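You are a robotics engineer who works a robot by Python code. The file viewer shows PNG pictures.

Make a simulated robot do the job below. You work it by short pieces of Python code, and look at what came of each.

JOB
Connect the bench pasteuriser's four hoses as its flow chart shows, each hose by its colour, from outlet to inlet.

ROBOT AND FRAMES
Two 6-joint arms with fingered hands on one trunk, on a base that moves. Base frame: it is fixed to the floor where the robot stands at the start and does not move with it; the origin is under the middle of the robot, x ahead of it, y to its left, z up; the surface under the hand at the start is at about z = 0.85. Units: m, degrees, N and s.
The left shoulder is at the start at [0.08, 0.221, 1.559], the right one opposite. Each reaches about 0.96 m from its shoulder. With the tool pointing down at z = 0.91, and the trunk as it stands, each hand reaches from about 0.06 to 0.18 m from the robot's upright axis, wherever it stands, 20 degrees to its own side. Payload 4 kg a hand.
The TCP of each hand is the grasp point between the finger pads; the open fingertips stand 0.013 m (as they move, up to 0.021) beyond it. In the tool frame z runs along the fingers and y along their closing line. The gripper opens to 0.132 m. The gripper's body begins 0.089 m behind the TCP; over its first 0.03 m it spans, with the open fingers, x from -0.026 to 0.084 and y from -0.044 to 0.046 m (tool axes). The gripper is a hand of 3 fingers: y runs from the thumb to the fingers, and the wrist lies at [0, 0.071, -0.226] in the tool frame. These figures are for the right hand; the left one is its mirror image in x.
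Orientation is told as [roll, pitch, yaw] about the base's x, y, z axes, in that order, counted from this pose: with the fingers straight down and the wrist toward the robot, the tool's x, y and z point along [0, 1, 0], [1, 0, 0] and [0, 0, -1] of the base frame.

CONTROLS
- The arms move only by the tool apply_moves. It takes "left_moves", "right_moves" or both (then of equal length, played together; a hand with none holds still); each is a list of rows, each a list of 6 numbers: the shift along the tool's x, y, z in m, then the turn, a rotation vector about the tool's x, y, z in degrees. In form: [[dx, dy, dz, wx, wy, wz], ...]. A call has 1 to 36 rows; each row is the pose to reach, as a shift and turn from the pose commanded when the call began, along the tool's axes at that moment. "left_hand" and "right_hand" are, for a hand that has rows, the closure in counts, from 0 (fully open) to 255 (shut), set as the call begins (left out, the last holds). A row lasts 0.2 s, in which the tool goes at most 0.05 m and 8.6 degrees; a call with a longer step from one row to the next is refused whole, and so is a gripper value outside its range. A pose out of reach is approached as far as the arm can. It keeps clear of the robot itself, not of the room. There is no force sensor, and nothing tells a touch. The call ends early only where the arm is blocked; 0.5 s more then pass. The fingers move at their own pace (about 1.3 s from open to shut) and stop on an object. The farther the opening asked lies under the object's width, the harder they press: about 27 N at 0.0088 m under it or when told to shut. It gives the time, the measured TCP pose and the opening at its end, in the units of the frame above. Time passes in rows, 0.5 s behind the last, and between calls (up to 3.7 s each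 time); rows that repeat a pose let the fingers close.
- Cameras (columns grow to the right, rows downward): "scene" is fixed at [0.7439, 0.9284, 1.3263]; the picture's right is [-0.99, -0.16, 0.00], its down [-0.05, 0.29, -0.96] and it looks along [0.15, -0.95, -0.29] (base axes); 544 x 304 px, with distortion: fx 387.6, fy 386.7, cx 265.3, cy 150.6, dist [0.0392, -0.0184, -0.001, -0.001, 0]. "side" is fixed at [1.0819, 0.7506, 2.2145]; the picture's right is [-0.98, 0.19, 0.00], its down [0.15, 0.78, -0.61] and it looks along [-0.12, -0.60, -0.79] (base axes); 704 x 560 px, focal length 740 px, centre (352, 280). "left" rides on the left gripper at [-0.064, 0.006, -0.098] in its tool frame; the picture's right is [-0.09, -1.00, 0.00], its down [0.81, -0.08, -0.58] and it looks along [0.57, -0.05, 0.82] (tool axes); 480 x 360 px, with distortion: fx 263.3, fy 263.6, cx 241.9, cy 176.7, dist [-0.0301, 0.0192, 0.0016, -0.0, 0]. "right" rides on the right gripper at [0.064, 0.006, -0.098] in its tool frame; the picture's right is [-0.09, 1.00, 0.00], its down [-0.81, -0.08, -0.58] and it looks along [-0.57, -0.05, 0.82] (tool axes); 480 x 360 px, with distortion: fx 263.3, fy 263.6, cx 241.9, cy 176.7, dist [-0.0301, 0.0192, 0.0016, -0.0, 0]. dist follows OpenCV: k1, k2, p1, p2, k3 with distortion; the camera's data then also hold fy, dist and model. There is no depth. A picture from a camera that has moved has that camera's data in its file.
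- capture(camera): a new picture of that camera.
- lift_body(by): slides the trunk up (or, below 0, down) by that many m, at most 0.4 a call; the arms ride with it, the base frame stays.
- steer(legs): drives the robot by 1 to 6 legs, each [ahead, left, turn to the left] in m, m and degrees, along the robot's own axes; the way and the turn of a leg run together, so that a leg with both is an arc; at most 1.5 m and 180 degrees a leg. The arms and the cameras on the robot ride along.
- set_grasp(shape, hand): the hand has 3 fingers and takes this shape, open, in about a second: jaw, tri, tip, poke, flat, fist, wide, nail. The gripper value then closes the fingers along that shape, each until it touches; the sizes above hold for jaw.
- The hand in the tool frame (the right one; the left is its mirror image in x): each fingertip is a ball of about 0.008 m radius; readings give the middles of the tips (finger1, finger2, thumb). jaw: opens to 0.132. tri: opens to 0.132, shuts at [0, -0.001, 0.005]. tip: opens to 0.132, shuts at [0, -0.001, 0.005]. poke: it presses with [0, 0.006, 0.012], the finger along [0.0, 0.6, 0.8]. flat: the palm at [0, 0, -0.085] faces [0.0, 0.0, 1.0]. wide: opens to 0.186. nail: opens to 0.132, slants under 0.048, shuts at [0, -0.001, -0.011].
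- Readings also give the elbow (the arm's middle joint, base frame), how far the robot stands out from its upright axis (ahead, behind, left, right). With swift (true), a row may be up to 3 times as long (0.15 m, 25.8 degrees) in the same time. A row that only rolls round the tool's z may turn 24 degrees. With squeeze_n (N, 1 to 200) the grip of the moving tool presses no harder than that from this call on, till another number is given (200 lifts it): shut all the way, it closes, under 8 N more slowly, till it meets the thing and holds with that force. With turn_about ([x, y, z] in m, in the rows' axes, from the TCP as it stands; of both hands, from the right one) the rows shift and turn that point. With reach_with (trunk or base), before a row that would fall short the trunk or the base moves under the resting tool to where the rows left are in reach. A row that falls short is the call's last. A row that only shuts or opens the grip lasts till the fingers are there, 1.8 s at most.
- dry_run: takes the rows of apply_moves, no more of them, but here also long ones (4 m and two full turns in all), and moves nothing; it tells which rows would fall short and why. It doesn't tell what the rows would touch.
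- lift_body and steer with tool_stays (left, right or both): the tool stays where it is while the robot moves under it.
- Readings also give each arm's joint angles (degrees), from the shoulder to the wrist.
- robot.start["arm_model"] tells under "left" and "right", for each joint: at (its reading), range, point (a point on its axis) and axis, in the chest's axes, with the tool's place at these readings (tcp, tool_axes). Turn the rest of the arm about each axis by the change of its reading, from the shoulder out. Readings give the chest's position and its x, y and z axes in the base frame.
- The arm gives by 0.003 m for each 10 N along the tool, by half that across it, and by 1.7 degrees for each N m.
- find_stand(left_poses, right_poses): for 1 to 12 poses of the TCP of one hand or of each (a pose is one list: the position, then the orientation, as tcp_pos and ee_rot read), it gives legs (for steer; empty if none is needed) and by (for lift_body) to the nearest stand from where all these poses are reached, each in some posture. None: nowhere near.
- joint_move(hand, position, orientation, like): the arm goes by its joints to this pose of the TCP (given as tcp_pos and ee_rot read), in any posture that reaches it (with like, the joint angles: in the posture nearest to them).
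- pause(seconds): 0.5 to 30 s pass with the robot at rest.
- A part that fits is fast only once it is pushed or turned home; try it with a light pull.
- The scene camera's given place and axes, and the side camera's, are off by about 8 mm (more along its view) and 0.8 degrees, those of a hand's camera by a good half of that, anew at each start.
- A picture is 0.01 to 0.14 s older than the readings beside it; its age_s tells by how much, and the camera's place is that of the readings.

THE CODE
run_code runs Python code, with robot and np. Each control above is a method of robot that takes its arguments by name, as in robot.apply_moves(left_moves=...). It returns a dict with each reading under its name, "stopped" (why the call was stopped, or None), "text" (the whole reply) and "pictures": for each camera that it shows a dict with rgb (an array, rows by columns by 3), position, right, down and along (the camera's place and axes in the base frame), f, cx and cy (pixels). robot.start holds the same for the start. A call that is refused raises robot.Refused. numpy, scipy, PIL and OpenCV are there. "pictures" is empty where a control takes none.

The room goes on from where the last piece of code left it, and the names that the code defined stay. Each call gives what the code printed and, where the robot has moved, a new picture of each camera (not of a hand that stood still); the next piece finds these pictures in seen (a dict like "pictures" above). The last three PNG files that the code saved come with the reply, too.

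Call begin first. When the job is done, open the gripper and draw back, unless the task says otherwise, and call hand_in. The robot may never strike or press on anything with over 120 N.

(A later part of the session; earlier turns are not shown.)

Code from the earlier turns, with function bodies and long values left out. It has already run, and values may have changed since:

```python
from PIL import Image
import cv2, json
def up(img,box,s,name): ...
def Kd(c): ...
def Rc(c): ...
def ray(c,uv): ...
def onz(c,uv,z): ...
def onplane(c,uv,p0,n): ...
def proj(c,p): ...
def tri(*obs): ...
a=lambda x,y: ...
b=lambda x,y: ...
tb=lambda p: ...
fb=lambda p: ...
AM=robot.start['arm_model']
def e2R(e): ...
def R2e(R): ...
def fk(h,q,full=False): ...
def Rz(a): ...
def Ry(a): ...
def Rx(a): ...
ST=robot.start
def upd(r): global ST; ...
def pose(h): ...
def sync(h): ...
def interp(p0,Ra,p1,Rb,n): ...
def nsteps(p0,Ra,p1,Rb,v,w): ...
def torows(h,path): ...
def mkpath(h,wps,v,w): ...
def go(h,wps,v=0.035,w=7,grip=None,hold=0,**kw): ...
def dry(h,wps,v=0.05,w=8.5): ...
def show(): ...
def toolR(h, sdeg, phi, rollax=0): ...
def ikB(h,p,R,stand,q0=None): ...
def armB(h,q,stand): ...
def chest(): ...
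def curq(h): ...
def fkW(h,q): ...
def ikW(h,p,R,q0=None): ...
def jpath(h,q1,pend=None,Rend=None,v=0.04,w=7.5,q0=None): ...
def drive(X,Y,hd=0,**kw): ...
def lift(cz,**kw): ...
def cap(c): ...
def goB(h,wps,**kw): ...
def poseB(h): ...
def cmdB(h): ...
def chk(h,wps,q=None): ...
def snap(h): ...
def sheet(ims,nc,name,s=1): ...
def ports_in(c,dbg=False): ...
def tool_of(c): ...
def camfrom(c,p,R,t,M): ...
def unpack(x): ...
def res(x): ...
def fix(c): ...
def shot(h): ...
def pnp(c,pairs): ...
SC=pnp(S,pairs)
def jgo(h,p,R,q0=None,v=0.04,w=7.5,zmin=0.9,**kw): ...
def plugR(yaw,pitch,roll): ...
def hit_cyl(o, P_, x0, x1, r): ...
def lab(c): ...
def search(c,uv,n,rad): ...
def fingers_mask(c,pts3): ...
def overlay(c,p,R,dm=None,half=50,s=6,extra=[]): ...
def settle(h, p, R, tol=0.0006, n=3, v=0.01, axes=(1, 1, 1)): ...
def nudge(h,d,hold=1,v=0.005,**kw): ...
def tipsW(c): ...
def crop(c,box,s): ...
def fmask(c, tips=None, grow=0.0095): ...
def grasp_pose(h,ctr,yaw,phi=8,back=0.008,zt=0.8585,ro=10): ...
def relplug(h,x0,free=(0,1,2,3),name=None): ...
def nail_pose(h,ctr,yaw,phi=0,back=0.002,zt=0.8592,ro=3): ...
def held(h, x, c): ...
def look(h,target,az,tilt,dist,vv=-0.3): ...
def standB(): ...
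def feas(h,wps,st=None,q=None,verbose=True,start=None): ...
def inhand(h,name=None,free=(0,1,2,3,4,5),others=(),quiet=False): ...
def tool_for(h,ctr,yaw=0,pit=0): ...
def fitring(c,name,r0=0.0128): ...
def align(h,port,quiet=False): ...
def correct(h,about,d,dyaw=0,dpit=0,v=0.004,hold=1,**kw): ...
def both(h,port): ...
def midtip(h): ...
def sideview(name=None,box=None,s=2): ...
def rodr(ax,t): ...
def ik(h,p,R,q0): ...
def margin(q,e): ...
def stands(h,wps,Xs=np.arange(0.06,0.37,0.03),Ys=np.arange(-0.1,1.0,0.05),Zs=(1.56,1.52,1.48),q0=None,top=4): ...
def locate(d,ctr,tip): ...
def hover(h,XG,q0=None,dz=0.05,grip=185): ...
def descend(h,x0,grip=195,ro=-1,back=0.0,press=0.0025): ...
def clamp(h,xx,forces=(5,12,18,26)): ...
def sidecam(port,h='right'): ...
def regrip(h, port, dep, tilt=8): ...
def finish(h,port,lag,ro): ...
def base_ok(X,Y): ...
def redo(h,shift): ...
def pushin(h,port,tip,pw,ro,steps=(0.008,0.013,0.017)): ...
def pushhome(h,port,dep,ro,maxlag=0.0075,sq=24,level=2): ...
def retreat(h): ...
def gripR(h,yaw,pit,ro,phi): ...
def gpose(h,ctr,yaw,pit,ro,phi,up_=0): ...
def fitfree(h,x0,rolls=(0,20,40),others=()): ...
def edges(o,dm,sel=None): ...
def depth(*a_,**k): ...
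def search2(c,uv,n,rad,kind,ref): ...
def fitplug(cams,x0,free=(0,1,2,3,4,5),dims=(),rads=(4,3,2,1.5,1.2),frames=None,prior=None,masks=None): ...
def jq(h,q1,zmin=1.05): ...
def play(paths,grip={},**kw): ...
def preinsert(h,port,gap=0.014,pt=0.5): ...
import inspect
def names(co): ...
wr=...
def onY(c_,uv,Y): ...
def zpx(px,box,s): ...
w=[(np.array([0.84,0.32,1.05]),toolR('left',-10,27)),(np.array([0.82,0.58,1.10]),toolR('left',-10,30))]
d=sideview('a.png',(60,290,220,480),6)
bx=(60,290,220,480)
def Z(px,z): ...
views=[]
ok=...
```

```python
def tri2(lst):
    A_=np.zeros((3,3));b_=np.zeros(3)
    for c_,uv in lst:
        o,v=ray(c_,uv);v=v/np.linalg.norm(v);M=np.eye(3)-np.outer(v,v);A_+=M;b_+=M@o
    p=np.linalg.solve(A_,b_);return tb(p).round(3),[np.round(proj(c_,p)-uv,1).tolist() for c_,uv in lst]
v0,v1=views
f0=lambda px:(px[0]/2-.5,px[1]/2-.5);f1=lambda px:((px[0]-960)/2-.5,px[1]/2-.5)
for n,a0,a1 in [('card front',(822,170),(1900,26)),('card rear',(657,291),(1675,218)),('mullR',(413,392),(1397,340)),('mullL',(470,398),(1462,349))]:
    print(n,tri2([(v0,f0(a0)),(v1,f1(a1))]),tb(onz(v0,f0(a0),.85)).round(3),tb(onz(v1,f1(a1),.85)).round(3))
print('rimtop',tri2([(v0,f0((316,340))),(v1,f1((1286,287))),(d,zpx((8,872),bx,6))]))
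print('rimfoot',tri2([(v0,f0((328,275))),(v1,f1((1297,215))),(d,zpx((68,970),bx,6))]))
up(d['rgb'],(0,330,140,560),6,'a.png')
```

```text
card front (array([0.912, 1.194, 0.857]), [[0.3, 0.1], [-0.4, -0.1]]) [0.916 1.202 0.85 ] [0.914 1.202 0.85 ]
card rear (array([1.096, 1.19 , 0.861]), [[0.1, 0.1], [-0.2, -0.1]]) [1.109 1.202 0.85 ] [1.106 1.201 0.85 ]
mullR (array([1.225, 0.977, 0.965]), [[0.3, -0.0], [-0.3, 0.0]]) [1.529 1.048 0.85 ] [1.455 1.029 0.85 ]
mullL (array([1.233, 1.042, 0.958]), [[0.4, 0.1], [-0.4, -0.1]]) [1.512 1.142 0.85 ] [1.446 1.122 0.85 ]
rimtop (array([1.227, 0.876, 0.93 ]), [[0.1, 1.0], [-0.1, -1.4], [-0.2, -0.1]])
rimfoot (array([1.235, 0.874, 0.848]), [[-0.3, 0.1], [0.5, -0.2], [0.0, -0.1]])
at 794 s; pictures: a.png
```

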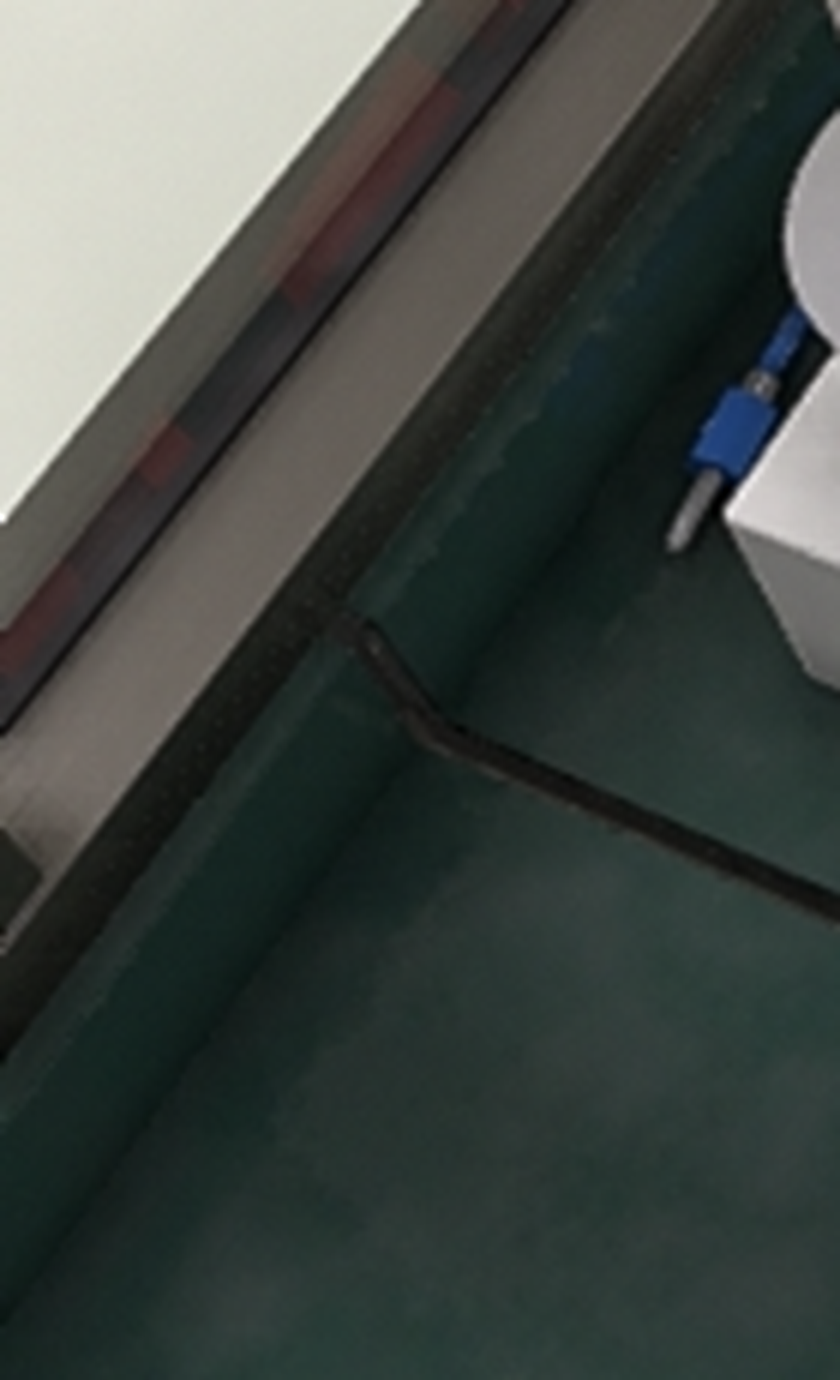

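```python
PB=np.array([1.198,0.745,0.859])
def bluepose(phi,lam,yaw=-85,ctr=PB,zt=None):
    R=toolR('left',yaw,phi,lam)
    return R
for phi in (30,35,40):
  for lam in (0,6,12):
    R=toolR('left',-88,phi,lam)
    p=PB+[0,0,0.006]-R[:,2]*0.008
    out=[]
    for st in [(0.33,0.49,0,1.3),(0.35,0.5,0,1.35),(0.35,0.5,0,1.3),(0.35,0.5,0,1.22),(0.40,0.5,0,1.35)]:
        best=None
        for q0 in ([10,70,0,30,60,-60,-160],[10,70,0,30,-30,-80,-130],[10,70,0,30,30,-70,170],[10,70,0,30,30,-70,-170]):
            q,e=ikB('left',p,R,st,np.array(q0,float))
            if best is None or e<best[1]-1e-3: best=(q,e)
        out.append((best[0].round(0).astype(int).tolist(),round(float(best[1]),1)))
    print(phi,lam,'wrist',(p+R@[0,0.069,-0.226]).round(3));[print('    ',o) for o in out]
```

```text
30 0 wrist [1.125 0.86  1.068]
     ([12, 75, 0, 12, 48, -41, 153], 280.9)
     ([12, 69, 0, 12, 49, -40, 152], 279.4)
     ([12, 68, 0, 12, 39, -47, 164], 241.4)
     ([11, 74, 0, 12, 40, -48, 164], 47.9)
     ([12, 55, 0, 24, 42, -47, 161], 0.0)
30 6 wrist [1.104 0.859 1.059]
     ([12, 68, 0, 12, 46, -42, 155], 255.9)
     ([11, 73, 0, 12, 64, -28, 133], 51.1)
     ([12, 69, 0, 12, 53, -38, 147], 91.2)
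     ([12, 60, 0, 36, 37, -55, 170], 0.0)
     ([12, 47, 0, 39, 43, -48, 161], 0.0)
30 12 wrist [1.084 0.858 1.049]
     ([12, 72, 0, 12, 68, -32, 130], 82.2)
     ([12, 66, 0, 12, 70, -32, 127], 124.8)
     ([12, 56, 0, 28, 49, -42, 154], 0.0)
     ([12, 53, 0, 46, 39, -54, 168], 0.0)
     ([13, 42, 0, 47, 46, -46, 157], 0.0)
35 0 wrist [1.124 0.877 1.057]
     ([13, 73, 0, 12, 48, -45, 157], 326.0)
     ([13, 72, 0, 12, 61, -39, 142], 281.8)
     ([13, 68, 0, 12, 45, -48, 162], 270.3)
     ([13, 76, 0, 12, 48, -48, 159], 95.9)
     ([14, 63, 0, 12, 54, -43, 149], 52.2)
35 6 wrist [1.105 0.876 1.048]
     ([14, 68, 0, 12, 52, -44, 153], 288.3)
     ([13, 74, 0, 12, 72, -32, 128], 82.2)
     ([13, 74, 0, 12, 64, -34, 137], 28.2)
     ([13, 62, 0, 30, 45, -54, 166], 0.0)
     ([14, 49, 0, 32, 51, -48, 155], 0.0)
35 12 wrist [1.086 0.875 1.038]
     ([13, 75, 0, 12, 75, -32, 124], 40.4)
     ([14, 62, 0, 12, 64, -39, 139], 240.0)
     ([13, 64, 0, 12, 65, -40, 138], 32.0)
     ([13, 55, 0, 42, 46, -53, 165], 0.0)
     ([14, 44, 0, 41, 55, -46, 152], 0.0)
40 0 wrist [1.124 0.893 1.044]
     ([14, 81, 0, 12, 69, -40, 136], 289.7)
     ([14, 67, 0, 12, 56, -45, 152], 351.8)
     ([14, 68, 0, 12, 50, -49, 160], 296.3)
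     ([14, 72, 0, 12, 48, -54, 165], 196.2)
     ([15, 63, 0, 12, 60, -46, 147], 151.8)
40 6 wrist [1.105 0.892 1.036]
     ([15, 68, 0, 12, 59, -45, 150], 316.4)
     ([14, 74, 0, 12, 76, -35, 126], 78.1)
     ([14, 75, 0, 12, 71, -37, 133], 45.2)
     ([14, 66, 0, 18, 54, -51, 158], 0.0)
     ([15, 55, 0, 18, 62, -46, 145], 0.0)
40 12 wrist [1.088 0.892 1.026]
     ([15, 75, 0, 12, 80, -36, 122], 48.9)
     ([15, 61, 0, 12, 70, -42, 136], 278.8)
     ([14, 69, 0, 12, 77, -40, 127], 89.8)
     ([15, 57, 0, 35, 54, -53, 160], 0.0)
     ([16, 47, 0, 33, 64, -47, 145], 0.0)
at 794 s; pictures: none, as the robot has not moved
```

```python
goB('left',[(np.array([0.80,0.86,1.12]),toolR('left',-5,30))],v=0.04,w=8,grip=200)
drive(0.10,0.49);drive(0.10,0.25);print(standB())
d=sideview('a.png',(400,200,704,560),3.5)
sc=cap('scene');up(sc['rgb'],(200,100,544,304),4,'b.png')
print(ST['stands out'])
```

```text
(np.float64(0.09796072029073188), np.float64(0.25343499616296283), np.float64(0.24516820549254703), 1.4559)
[0.483, 0.29, 0.455, 0.51]
at 800 s; pictures: scene, right, left, side, a.png, b.png
```

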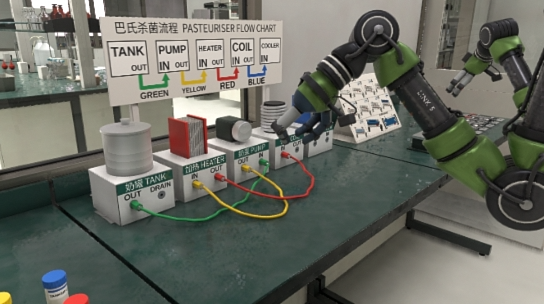

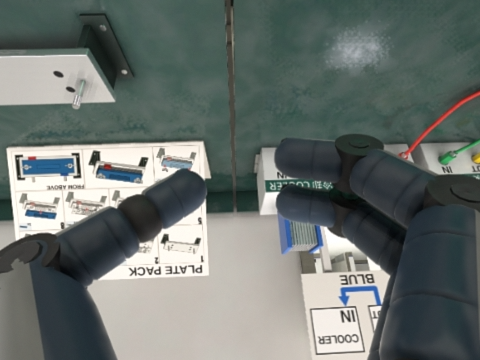

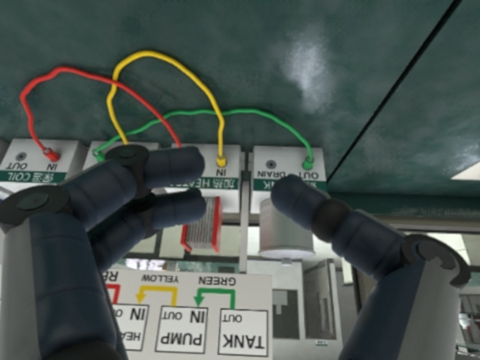

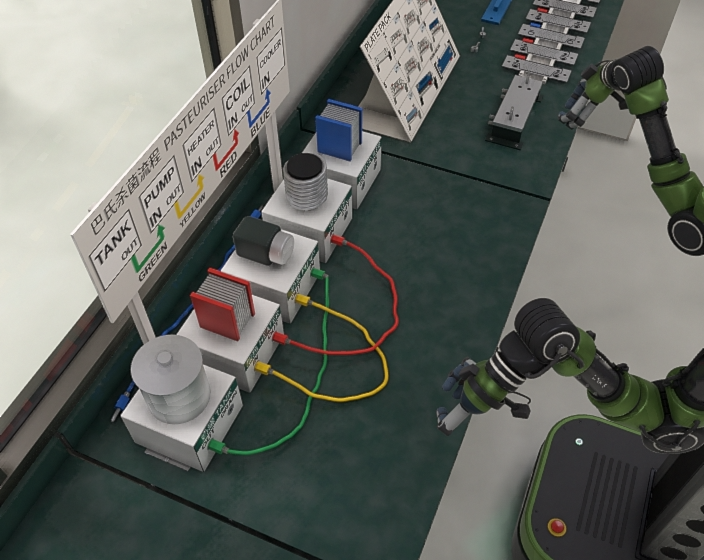

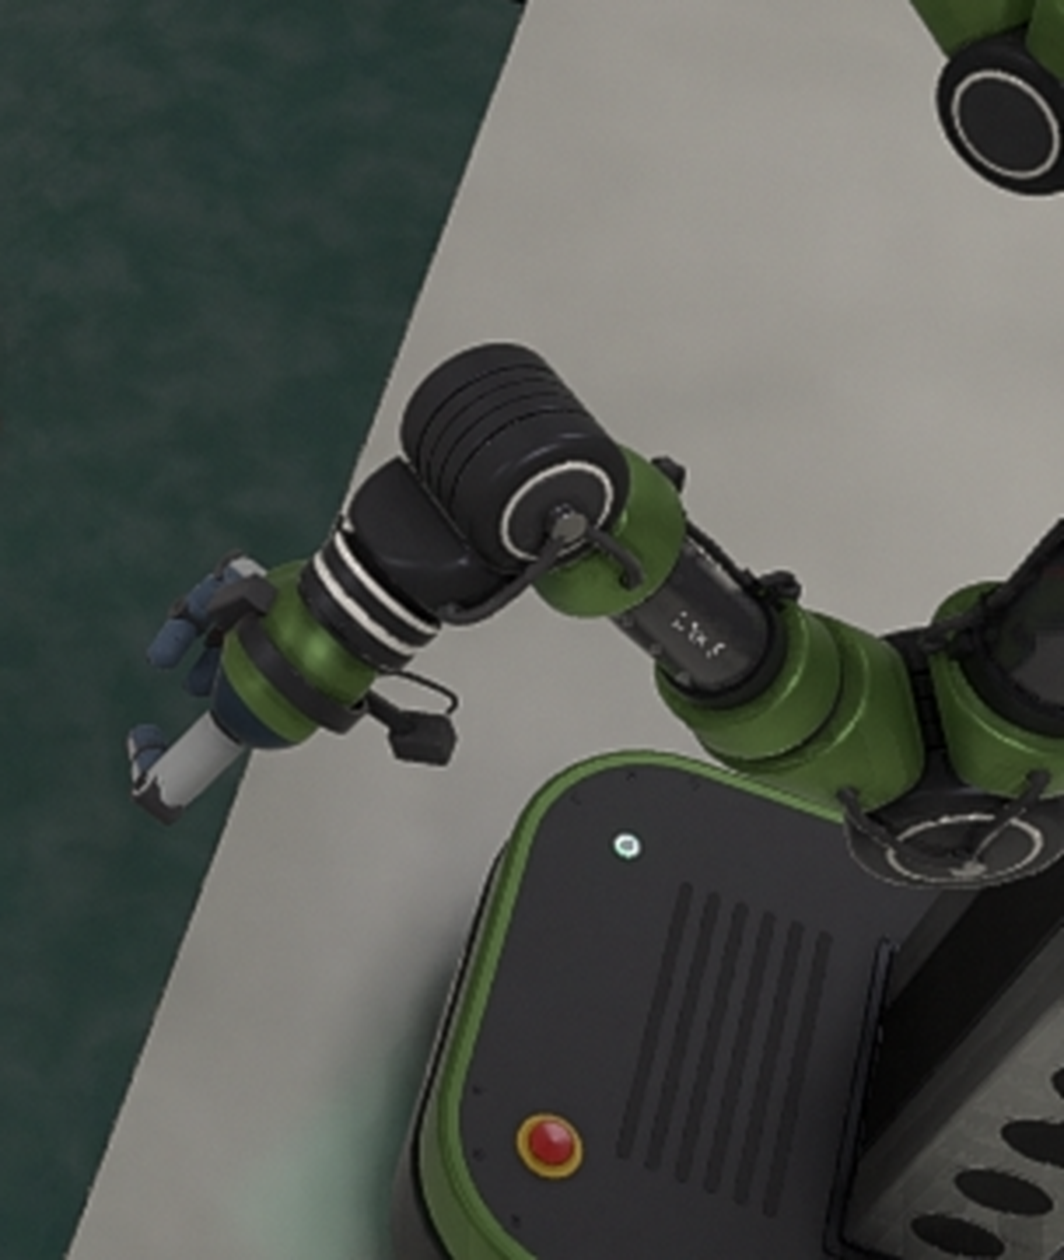

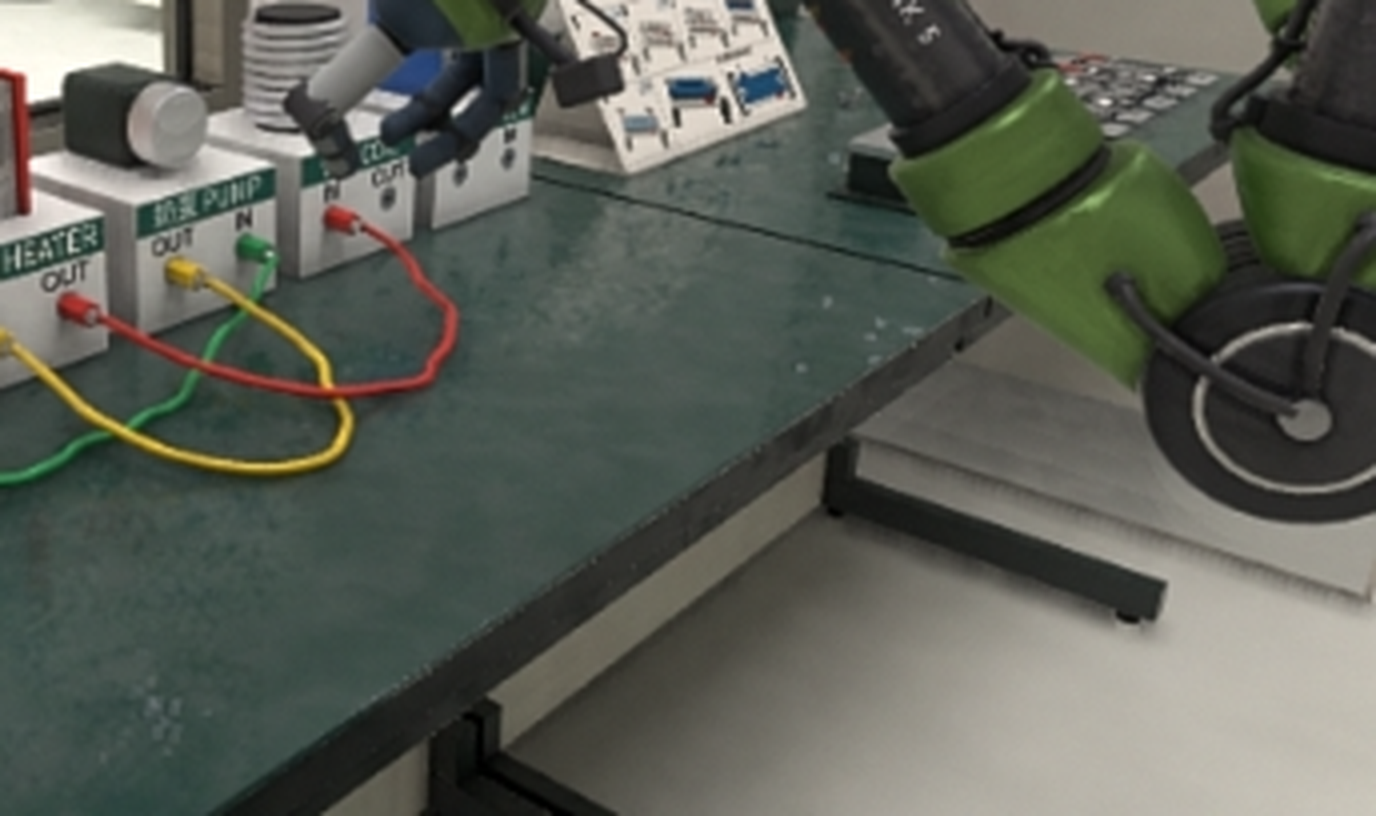

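```python
for z in (0.15,0.2,0.25,0.3):
    print(z,tb(onz(d,(478,480),z))[:2]-[0.3304,0.2147],tb(onz(d,(556.6,526.8),z))[:2]-[0.098,0.2534])
bb=(400,200,704,560)
for z in (0.2,0.25):
  print(z,[(tb(onz(d,zpx(px,bb,3.5),z))[:2]-[0.098,0.2534]).round(3).tolist() for px in ((640,750),(560,775),(515,835),(435,1120),(445,1190),(480,1255),(800,805),(885,945),(835,1250))])
print([(tb(onz(d,zpx(px,bb,3.5),0.08))[:2]-[0.098,0.2534]).round(3).tolist() for px in ((490,870),(410,1130),(393,1230))])
```

```text
0.15 [0.1447 0.0871] [0.1335 0.0932]
0.2 [0.1445 0.1094] [0.1392 0.1144]
0.25 [0.1443 0.1318] [0.1448 0.1356]
0.3 [0.1441 0.1541] [0.1505 0.1568]
0.2 [[0.15, -0.253], [0.208, -0.203], [0.23, -0.133], [0.227, 0.13], [0.205, 0.18], [0.168, 0.218], [0.014, -0.255], [-0.073, -0.156], [-0.08, 0.108]]
0.25 [[0.156, -0.223], [0.212, -0.174], [0.233, -0.106], [0.23, 0.151], [0.209, 0.2], [0.173, 0.236], [0.023, -0.225], [-0.062, -0.128], [-0.069, 0.129]]
[[0.233, -0.157], [0.235, 0.096], [0.226, 0.181]]
at 800 s; pictures: none, as the robot has not moved
```

```python
upd(robot.set_grasp(shape='jaw',hand='left'));sync('left')
ims=[];JC={}
for g in (180,205,255):
    nudge('left',[0,0,0],hold=8,left_hand=g,squeeze_n=5)
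    c=shot('left');JC[g]=c;print(g,ST['left_opening'],ST['left_fingertips'])
    im=c['rgb'].copy()
    for yy in np.arange(-0.07,0.071,0.01):
        for zz in np.arange(-0.07,0.021,0.01):
            xo=0 if yy<0 else -0.012
            u=proj(c,c['p']+c['R']@[xo,yy,zz]);
            cv2.circle(im,(int(round(u[0])),int(round(u[1]))),1,(255,255,0) if abs(abs(yy)-0.04)<1e-6 or abs(zz)<1e-6 else (255,0,255),-1)
    ims.append(im)
Image.fromarray(np.hstack(ims[:2])).resize((1920,720),Image.BICUBIC).save('a.png')
d2_=sideview('b.png',(420,320,560,450),8)
```

```text
180 0.0395 [[-0.0117, 0.0268, 0.0055], [0.0122, 0.0267, 0.0049], [0.0004, -0.0274, 0.0044]]
205 0.025 [[-0.0118, 0.0204, 0.0053], [0.012, 0.0208, 0.0051], [-0.0002, -0.0217, 0.0048]]
255 0.0001 [[-0.0124, 0.0066, 0.0051], [0.0113, 0.004, 0.0054], [0.0007, -0.0042, 0.0038]]
at 813 s; pictures: scene, left, side, a.png, b.png
```

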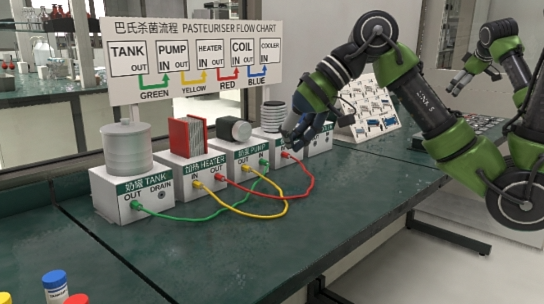

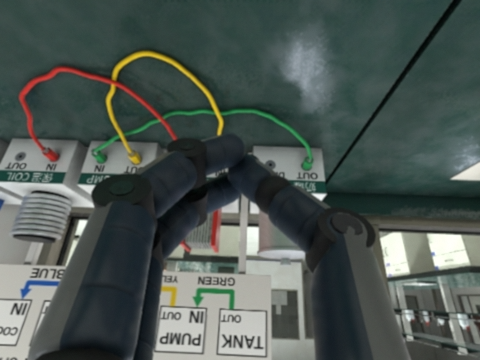

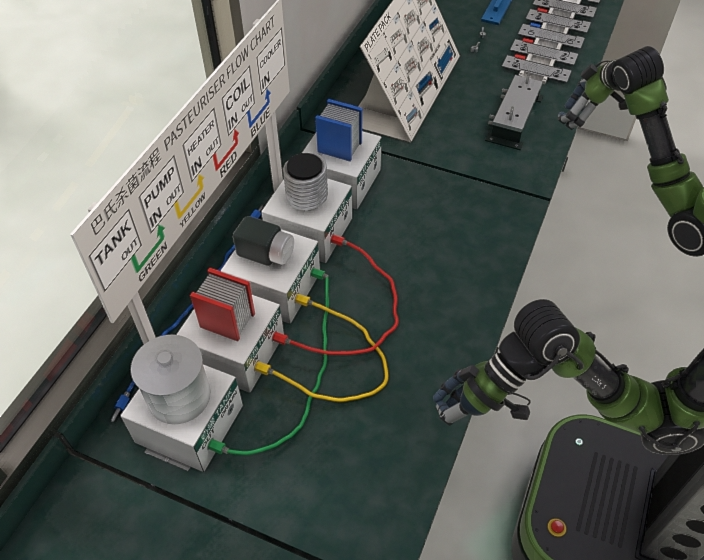

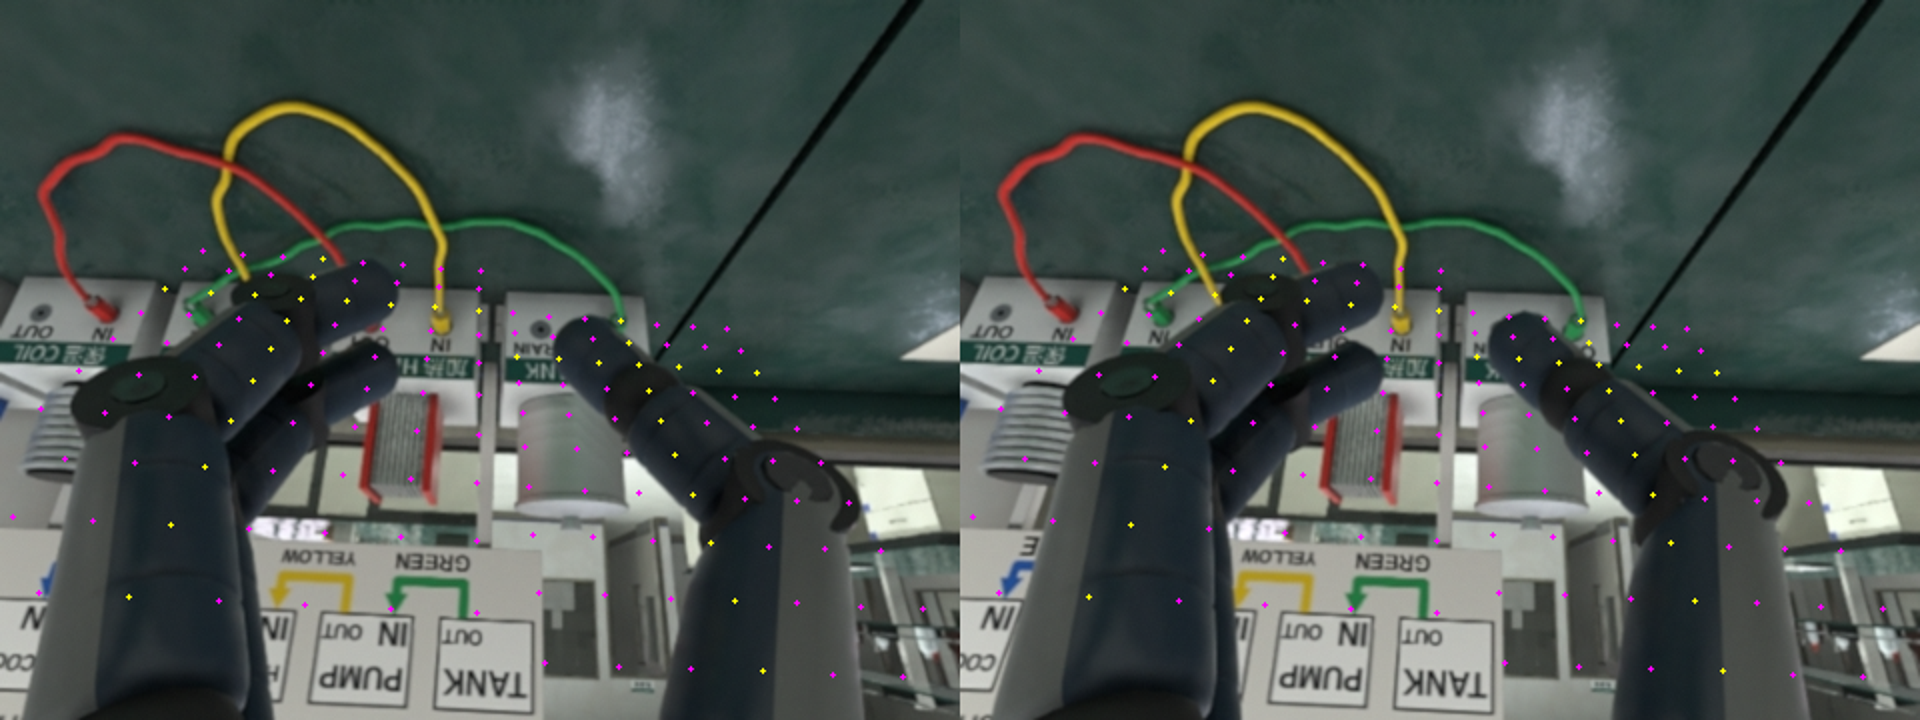

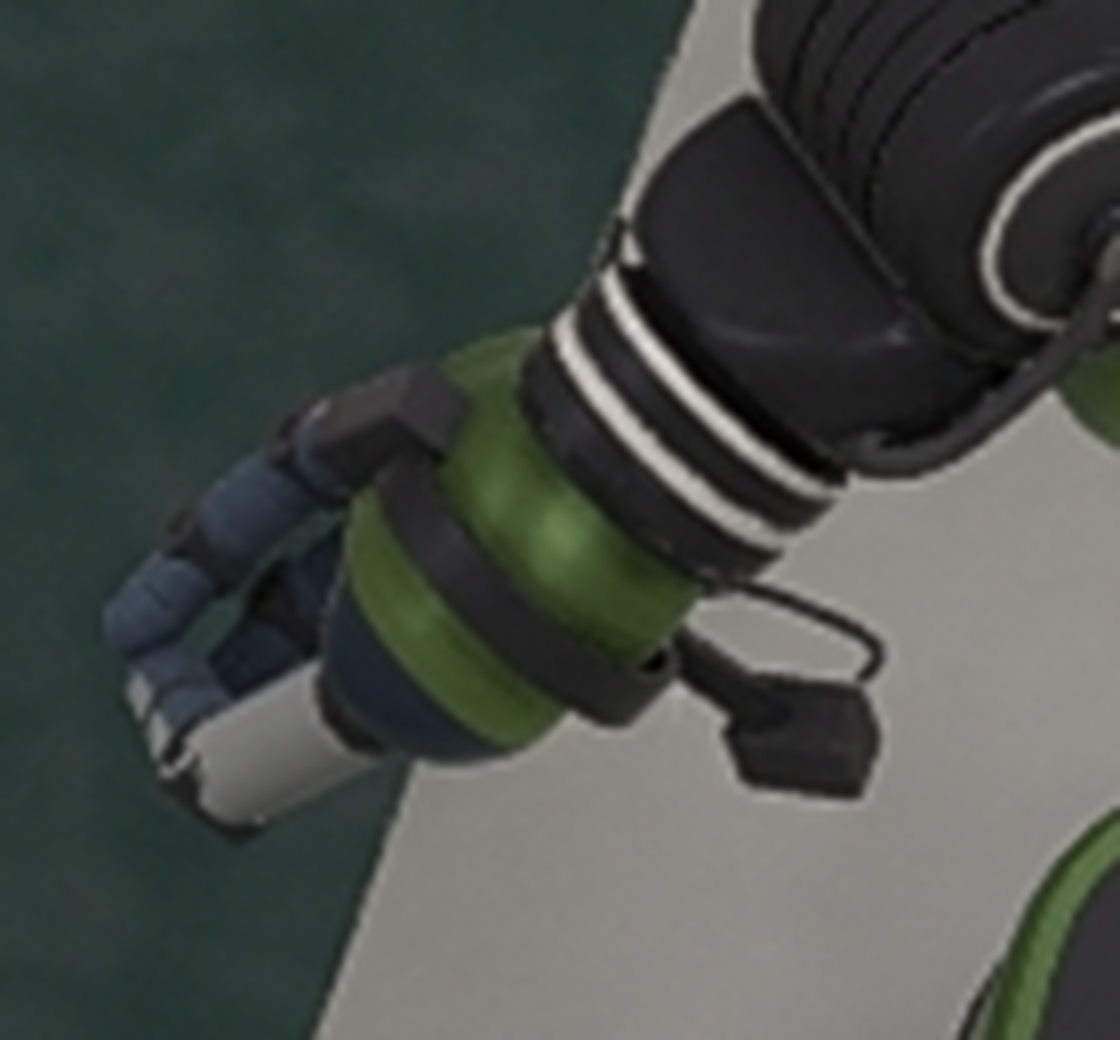

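```python
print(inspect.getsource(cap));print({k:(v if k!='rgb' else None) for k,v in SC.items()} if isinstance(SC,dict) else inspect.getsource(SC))
drive(0.10,0.49)
p=np.array([0.56,0.80,1.08]);R=toolR('left',-42,10)
ok,q=feas('left',[(p,R)]);print(ok)
```

```text
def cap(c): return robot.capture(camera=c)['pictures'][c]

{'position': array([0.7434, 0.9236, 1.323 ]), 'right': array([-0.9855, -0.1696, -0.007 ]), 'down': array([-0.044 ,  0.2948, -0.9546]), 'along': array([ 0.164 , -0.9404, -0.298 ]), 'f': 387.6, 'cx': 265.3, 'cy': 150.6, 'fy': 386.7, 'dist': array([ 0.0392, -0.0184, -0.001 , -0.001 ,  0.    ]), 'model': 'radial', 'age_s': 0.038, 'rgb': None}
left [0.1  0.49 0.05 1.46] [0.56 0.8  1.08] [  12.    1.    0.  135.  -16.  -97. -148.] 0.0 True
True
at 817 s; pictures: scene, right, left, side
```

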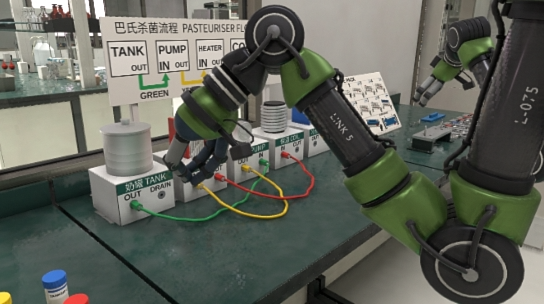

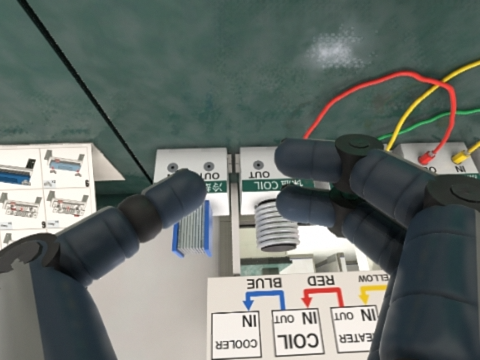

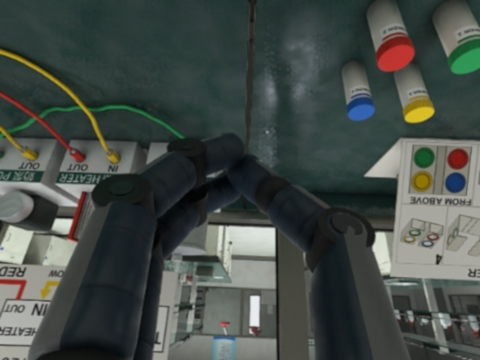

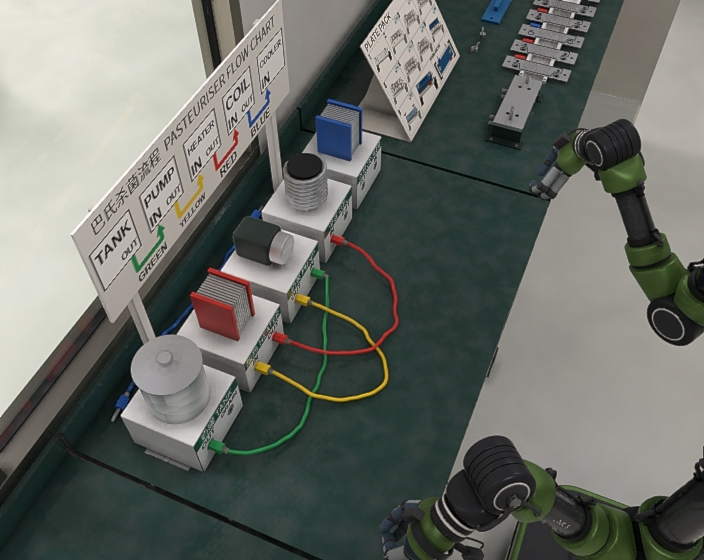

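```python
R=toolR('left',-44,0);p=np.array([0.55,0.78,1.05])
ok,q=feas('left',[(p,R)]);assert ok
goB('left',[(p,R)],v=0.03,hold=1)
SH={}
def shp(name,shape,g):
    if shape: upd(robot.set_grasp(shape=shape,hand='left'));sync('left')
    if g is not None: nudge('left',[0,0,0],hold=8,left_hand=g,squeeze_n=5)
    c=shot('left');s=dict(SC);s['rgb']=cap('scene')['rgb'];SH[name]=(c,s,ST['left_fingertips']);print(name,ST['left_opening'],ST['left_fingertips'])
shp('jaw255',None,255);shp('jaw0',None,0);shp('wide','wide',None);shp('flat','flat',None);shp('poke','poke',None);shp('poke255',None,255)
ims=[]
for n,(c,s,t) in SH.items():
    u0=proj(s,c['p']+c['R']@[0,0,-0.06]).round().astype(int);box=(u0[0]-85,u0[1]-70,u0[0]+85,u0[1]+70)
    im=np.array(Image.fromarray(s['rgb']).crop(box).resize((170*4,140*4),Image.BICUBIC));im=(255*(im/255.)**0.7).astype(np.uint8)
    for yy in np.arange(-0.12,0.121,0.02):
        for zz in np.arange(-0.14,0.021,0.02):
            u=(proj(s,c['p']+c['R']@[0,yy,zz])-box[:2]+.5)*4-.5
            cv2.circle(im,(int(u[0]),int(u[1])),2,(255,255,0) if abs(yy)<1e-6 or abs(zz)<1e-6 else (255,0,255),-1)
    cv2.putText(im,n,(10,30),0,1,(255,255,255),2);ims.append(im)
sheet(ims,3,'a.png',1.0)
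sheet([v[0]['rgb'] for v in SH.values()],3,'b.png',1.2)
```

```text
left [0.1  0.49 0.05 1.46] [0.55 0.78 1.05] [   4.   -0.    0.  131.  -26.  -98. -149.] 0.0 True
jaw255 0.0001 [[-0.0124, 0.0066, 0.0051], [0.0113, 0.004, 0.0054], [0.0007, -0.0042, 0.0038]]
jaw0 0.1319 [[-0.0121, 0.0733, 0.0063], [0.0121, 0.0733, 0.0056], [0.0, -0.075, 0.0045]]
wide 0.1842 [[-0.012, 0.1002, -0.0107], [0.0119, 0.0991, -0.012], [0.0005, -0.1034, -0.0143]]
flat 0.0002 [[-0.0121, 0.0241, 0.0159], [0.0122, 0.0249, 0.0162], [-0.001, 0.0212, 0.0025]]
poke 0.0002 [[-0.0115, 0.0143, -0.0217], [0.0111, 0.0134, -0.0218], [0.0001, 0.0271, -0.0141]]
poke255 0.0002 [[-0.0115, 0.0143, -0.0217], [0.0111, 0.0134, -0.0218], [0.0001, 0.0271, -0.0141]]
at 834 s; pictures: scene, left, side, b.png
```

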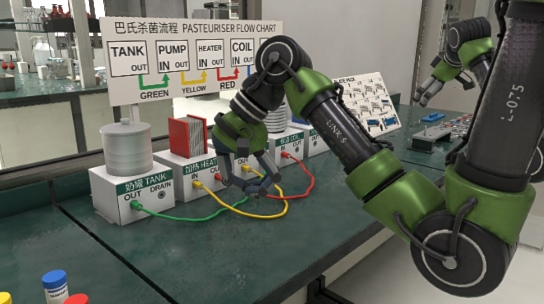

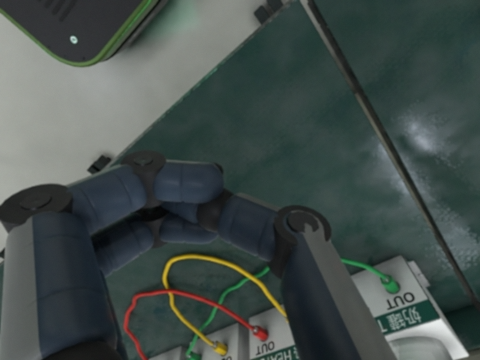

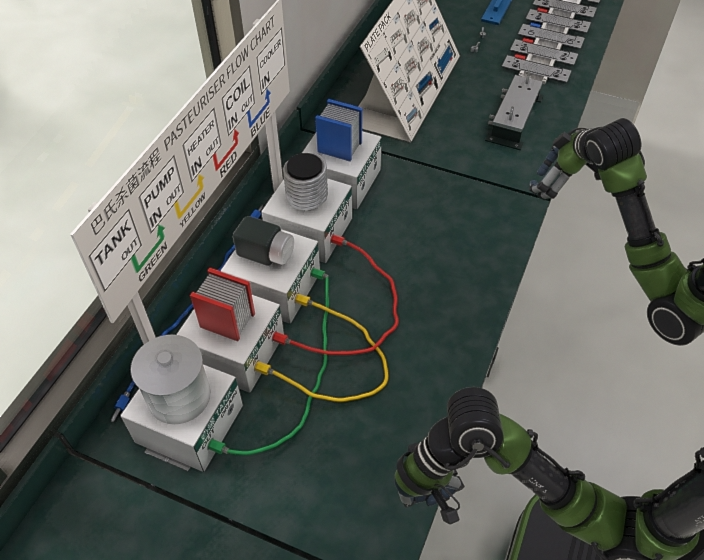

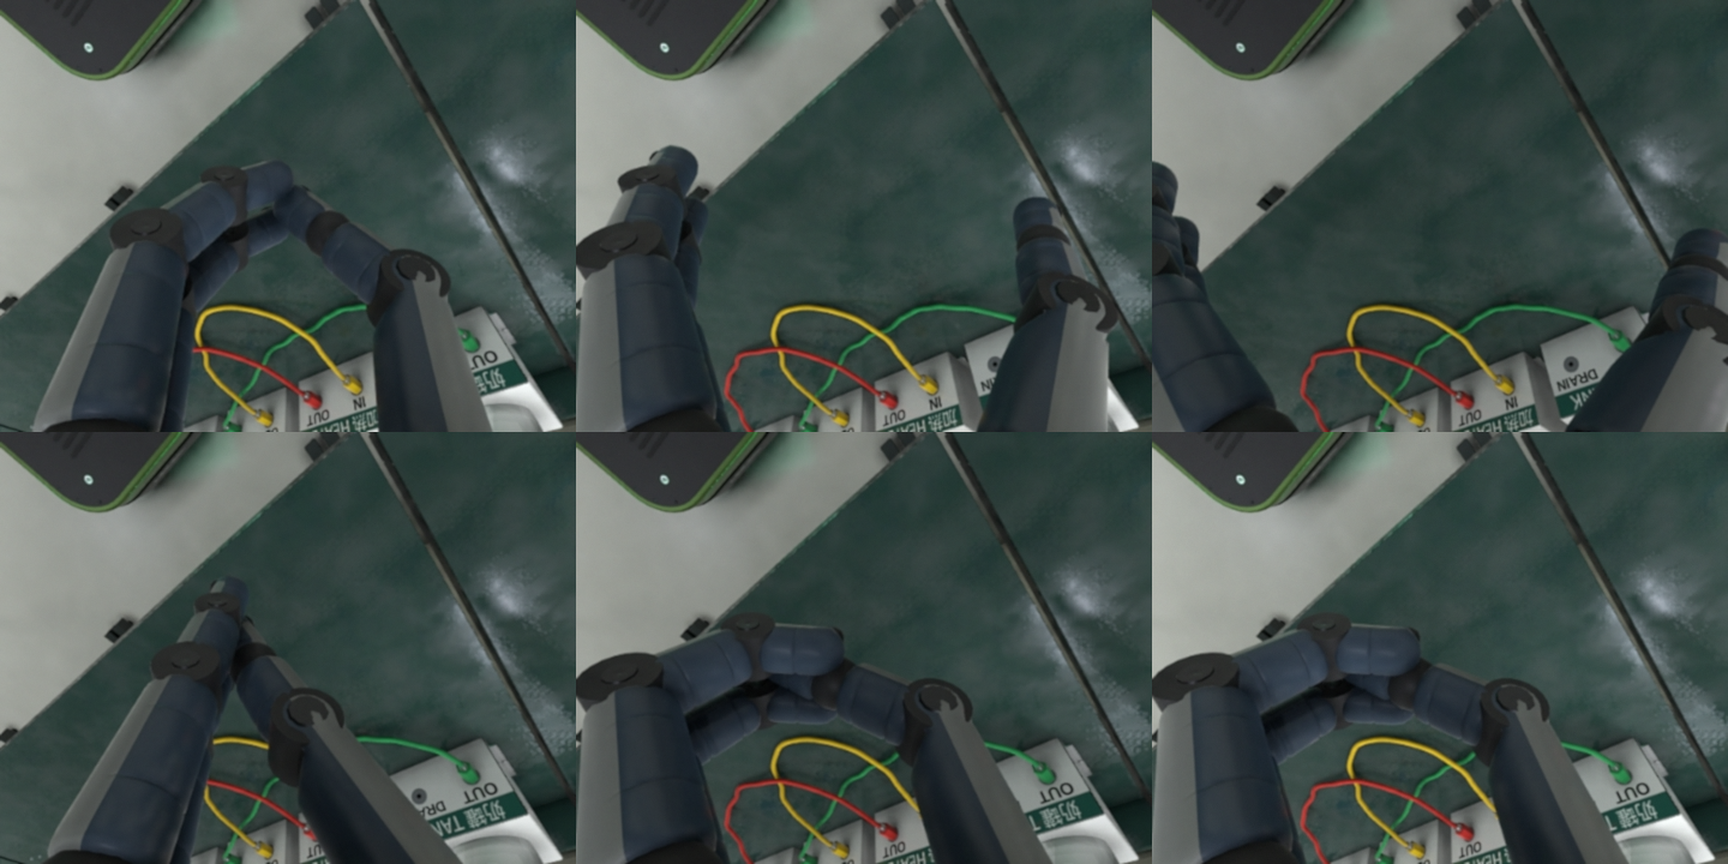

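```python
shp('jawopen','jaw',0);shp('flat','flat',None)
c,s,t=SH['flat']
u0=proj(s,c['p']+c['R']@[0,0.02,-0.12]).round().astype(int);box=(u0[0]-100,u0[1]-105,u0[0]+100,u0[1]+95)
im=np.array(Image.fromarray(s['rgb']).crop(box).resize((1000,1000),Image.BICUBIC));im=(255*(im/255.)**0.7).astype(np.uint8)
for yy in np.arange(-0.08,0.121,0.02):
    for zz in np.arange(-0.28,0.021,0.02):
        u=(proj(s,c['p']+c['R']@[0,yy,zz])-box[:2]+.5)*5-.5
        cv2.circle(im,(int(u[0]),int(u[1])),3,(255,255,0) if abs(yy)<1e-6 or abs(zz)<1e-6 or abs(zz+.1)<1e-6 or abs(zz+.2)<1e-6 else (255,0,255),-1)
Image.fromarray(im).save('a.png')
d=sideview('b.png',(380,380,520,540),7)
```

```text
jawopen 0.1319 [[-0.0117, 0.0731, 0.0062], [0.0118, 0.0741, 0.0073], [-0.0005, -0.0754, 0.0044]]
flat 0.0 [[-0.012, 0.0269, 0.0169], [0.0126, 0.025, 0.0166], [-0.0002, 0.0228, 0.0009]]
at 839 s; pictures: scene, side, a.png, b.png
```

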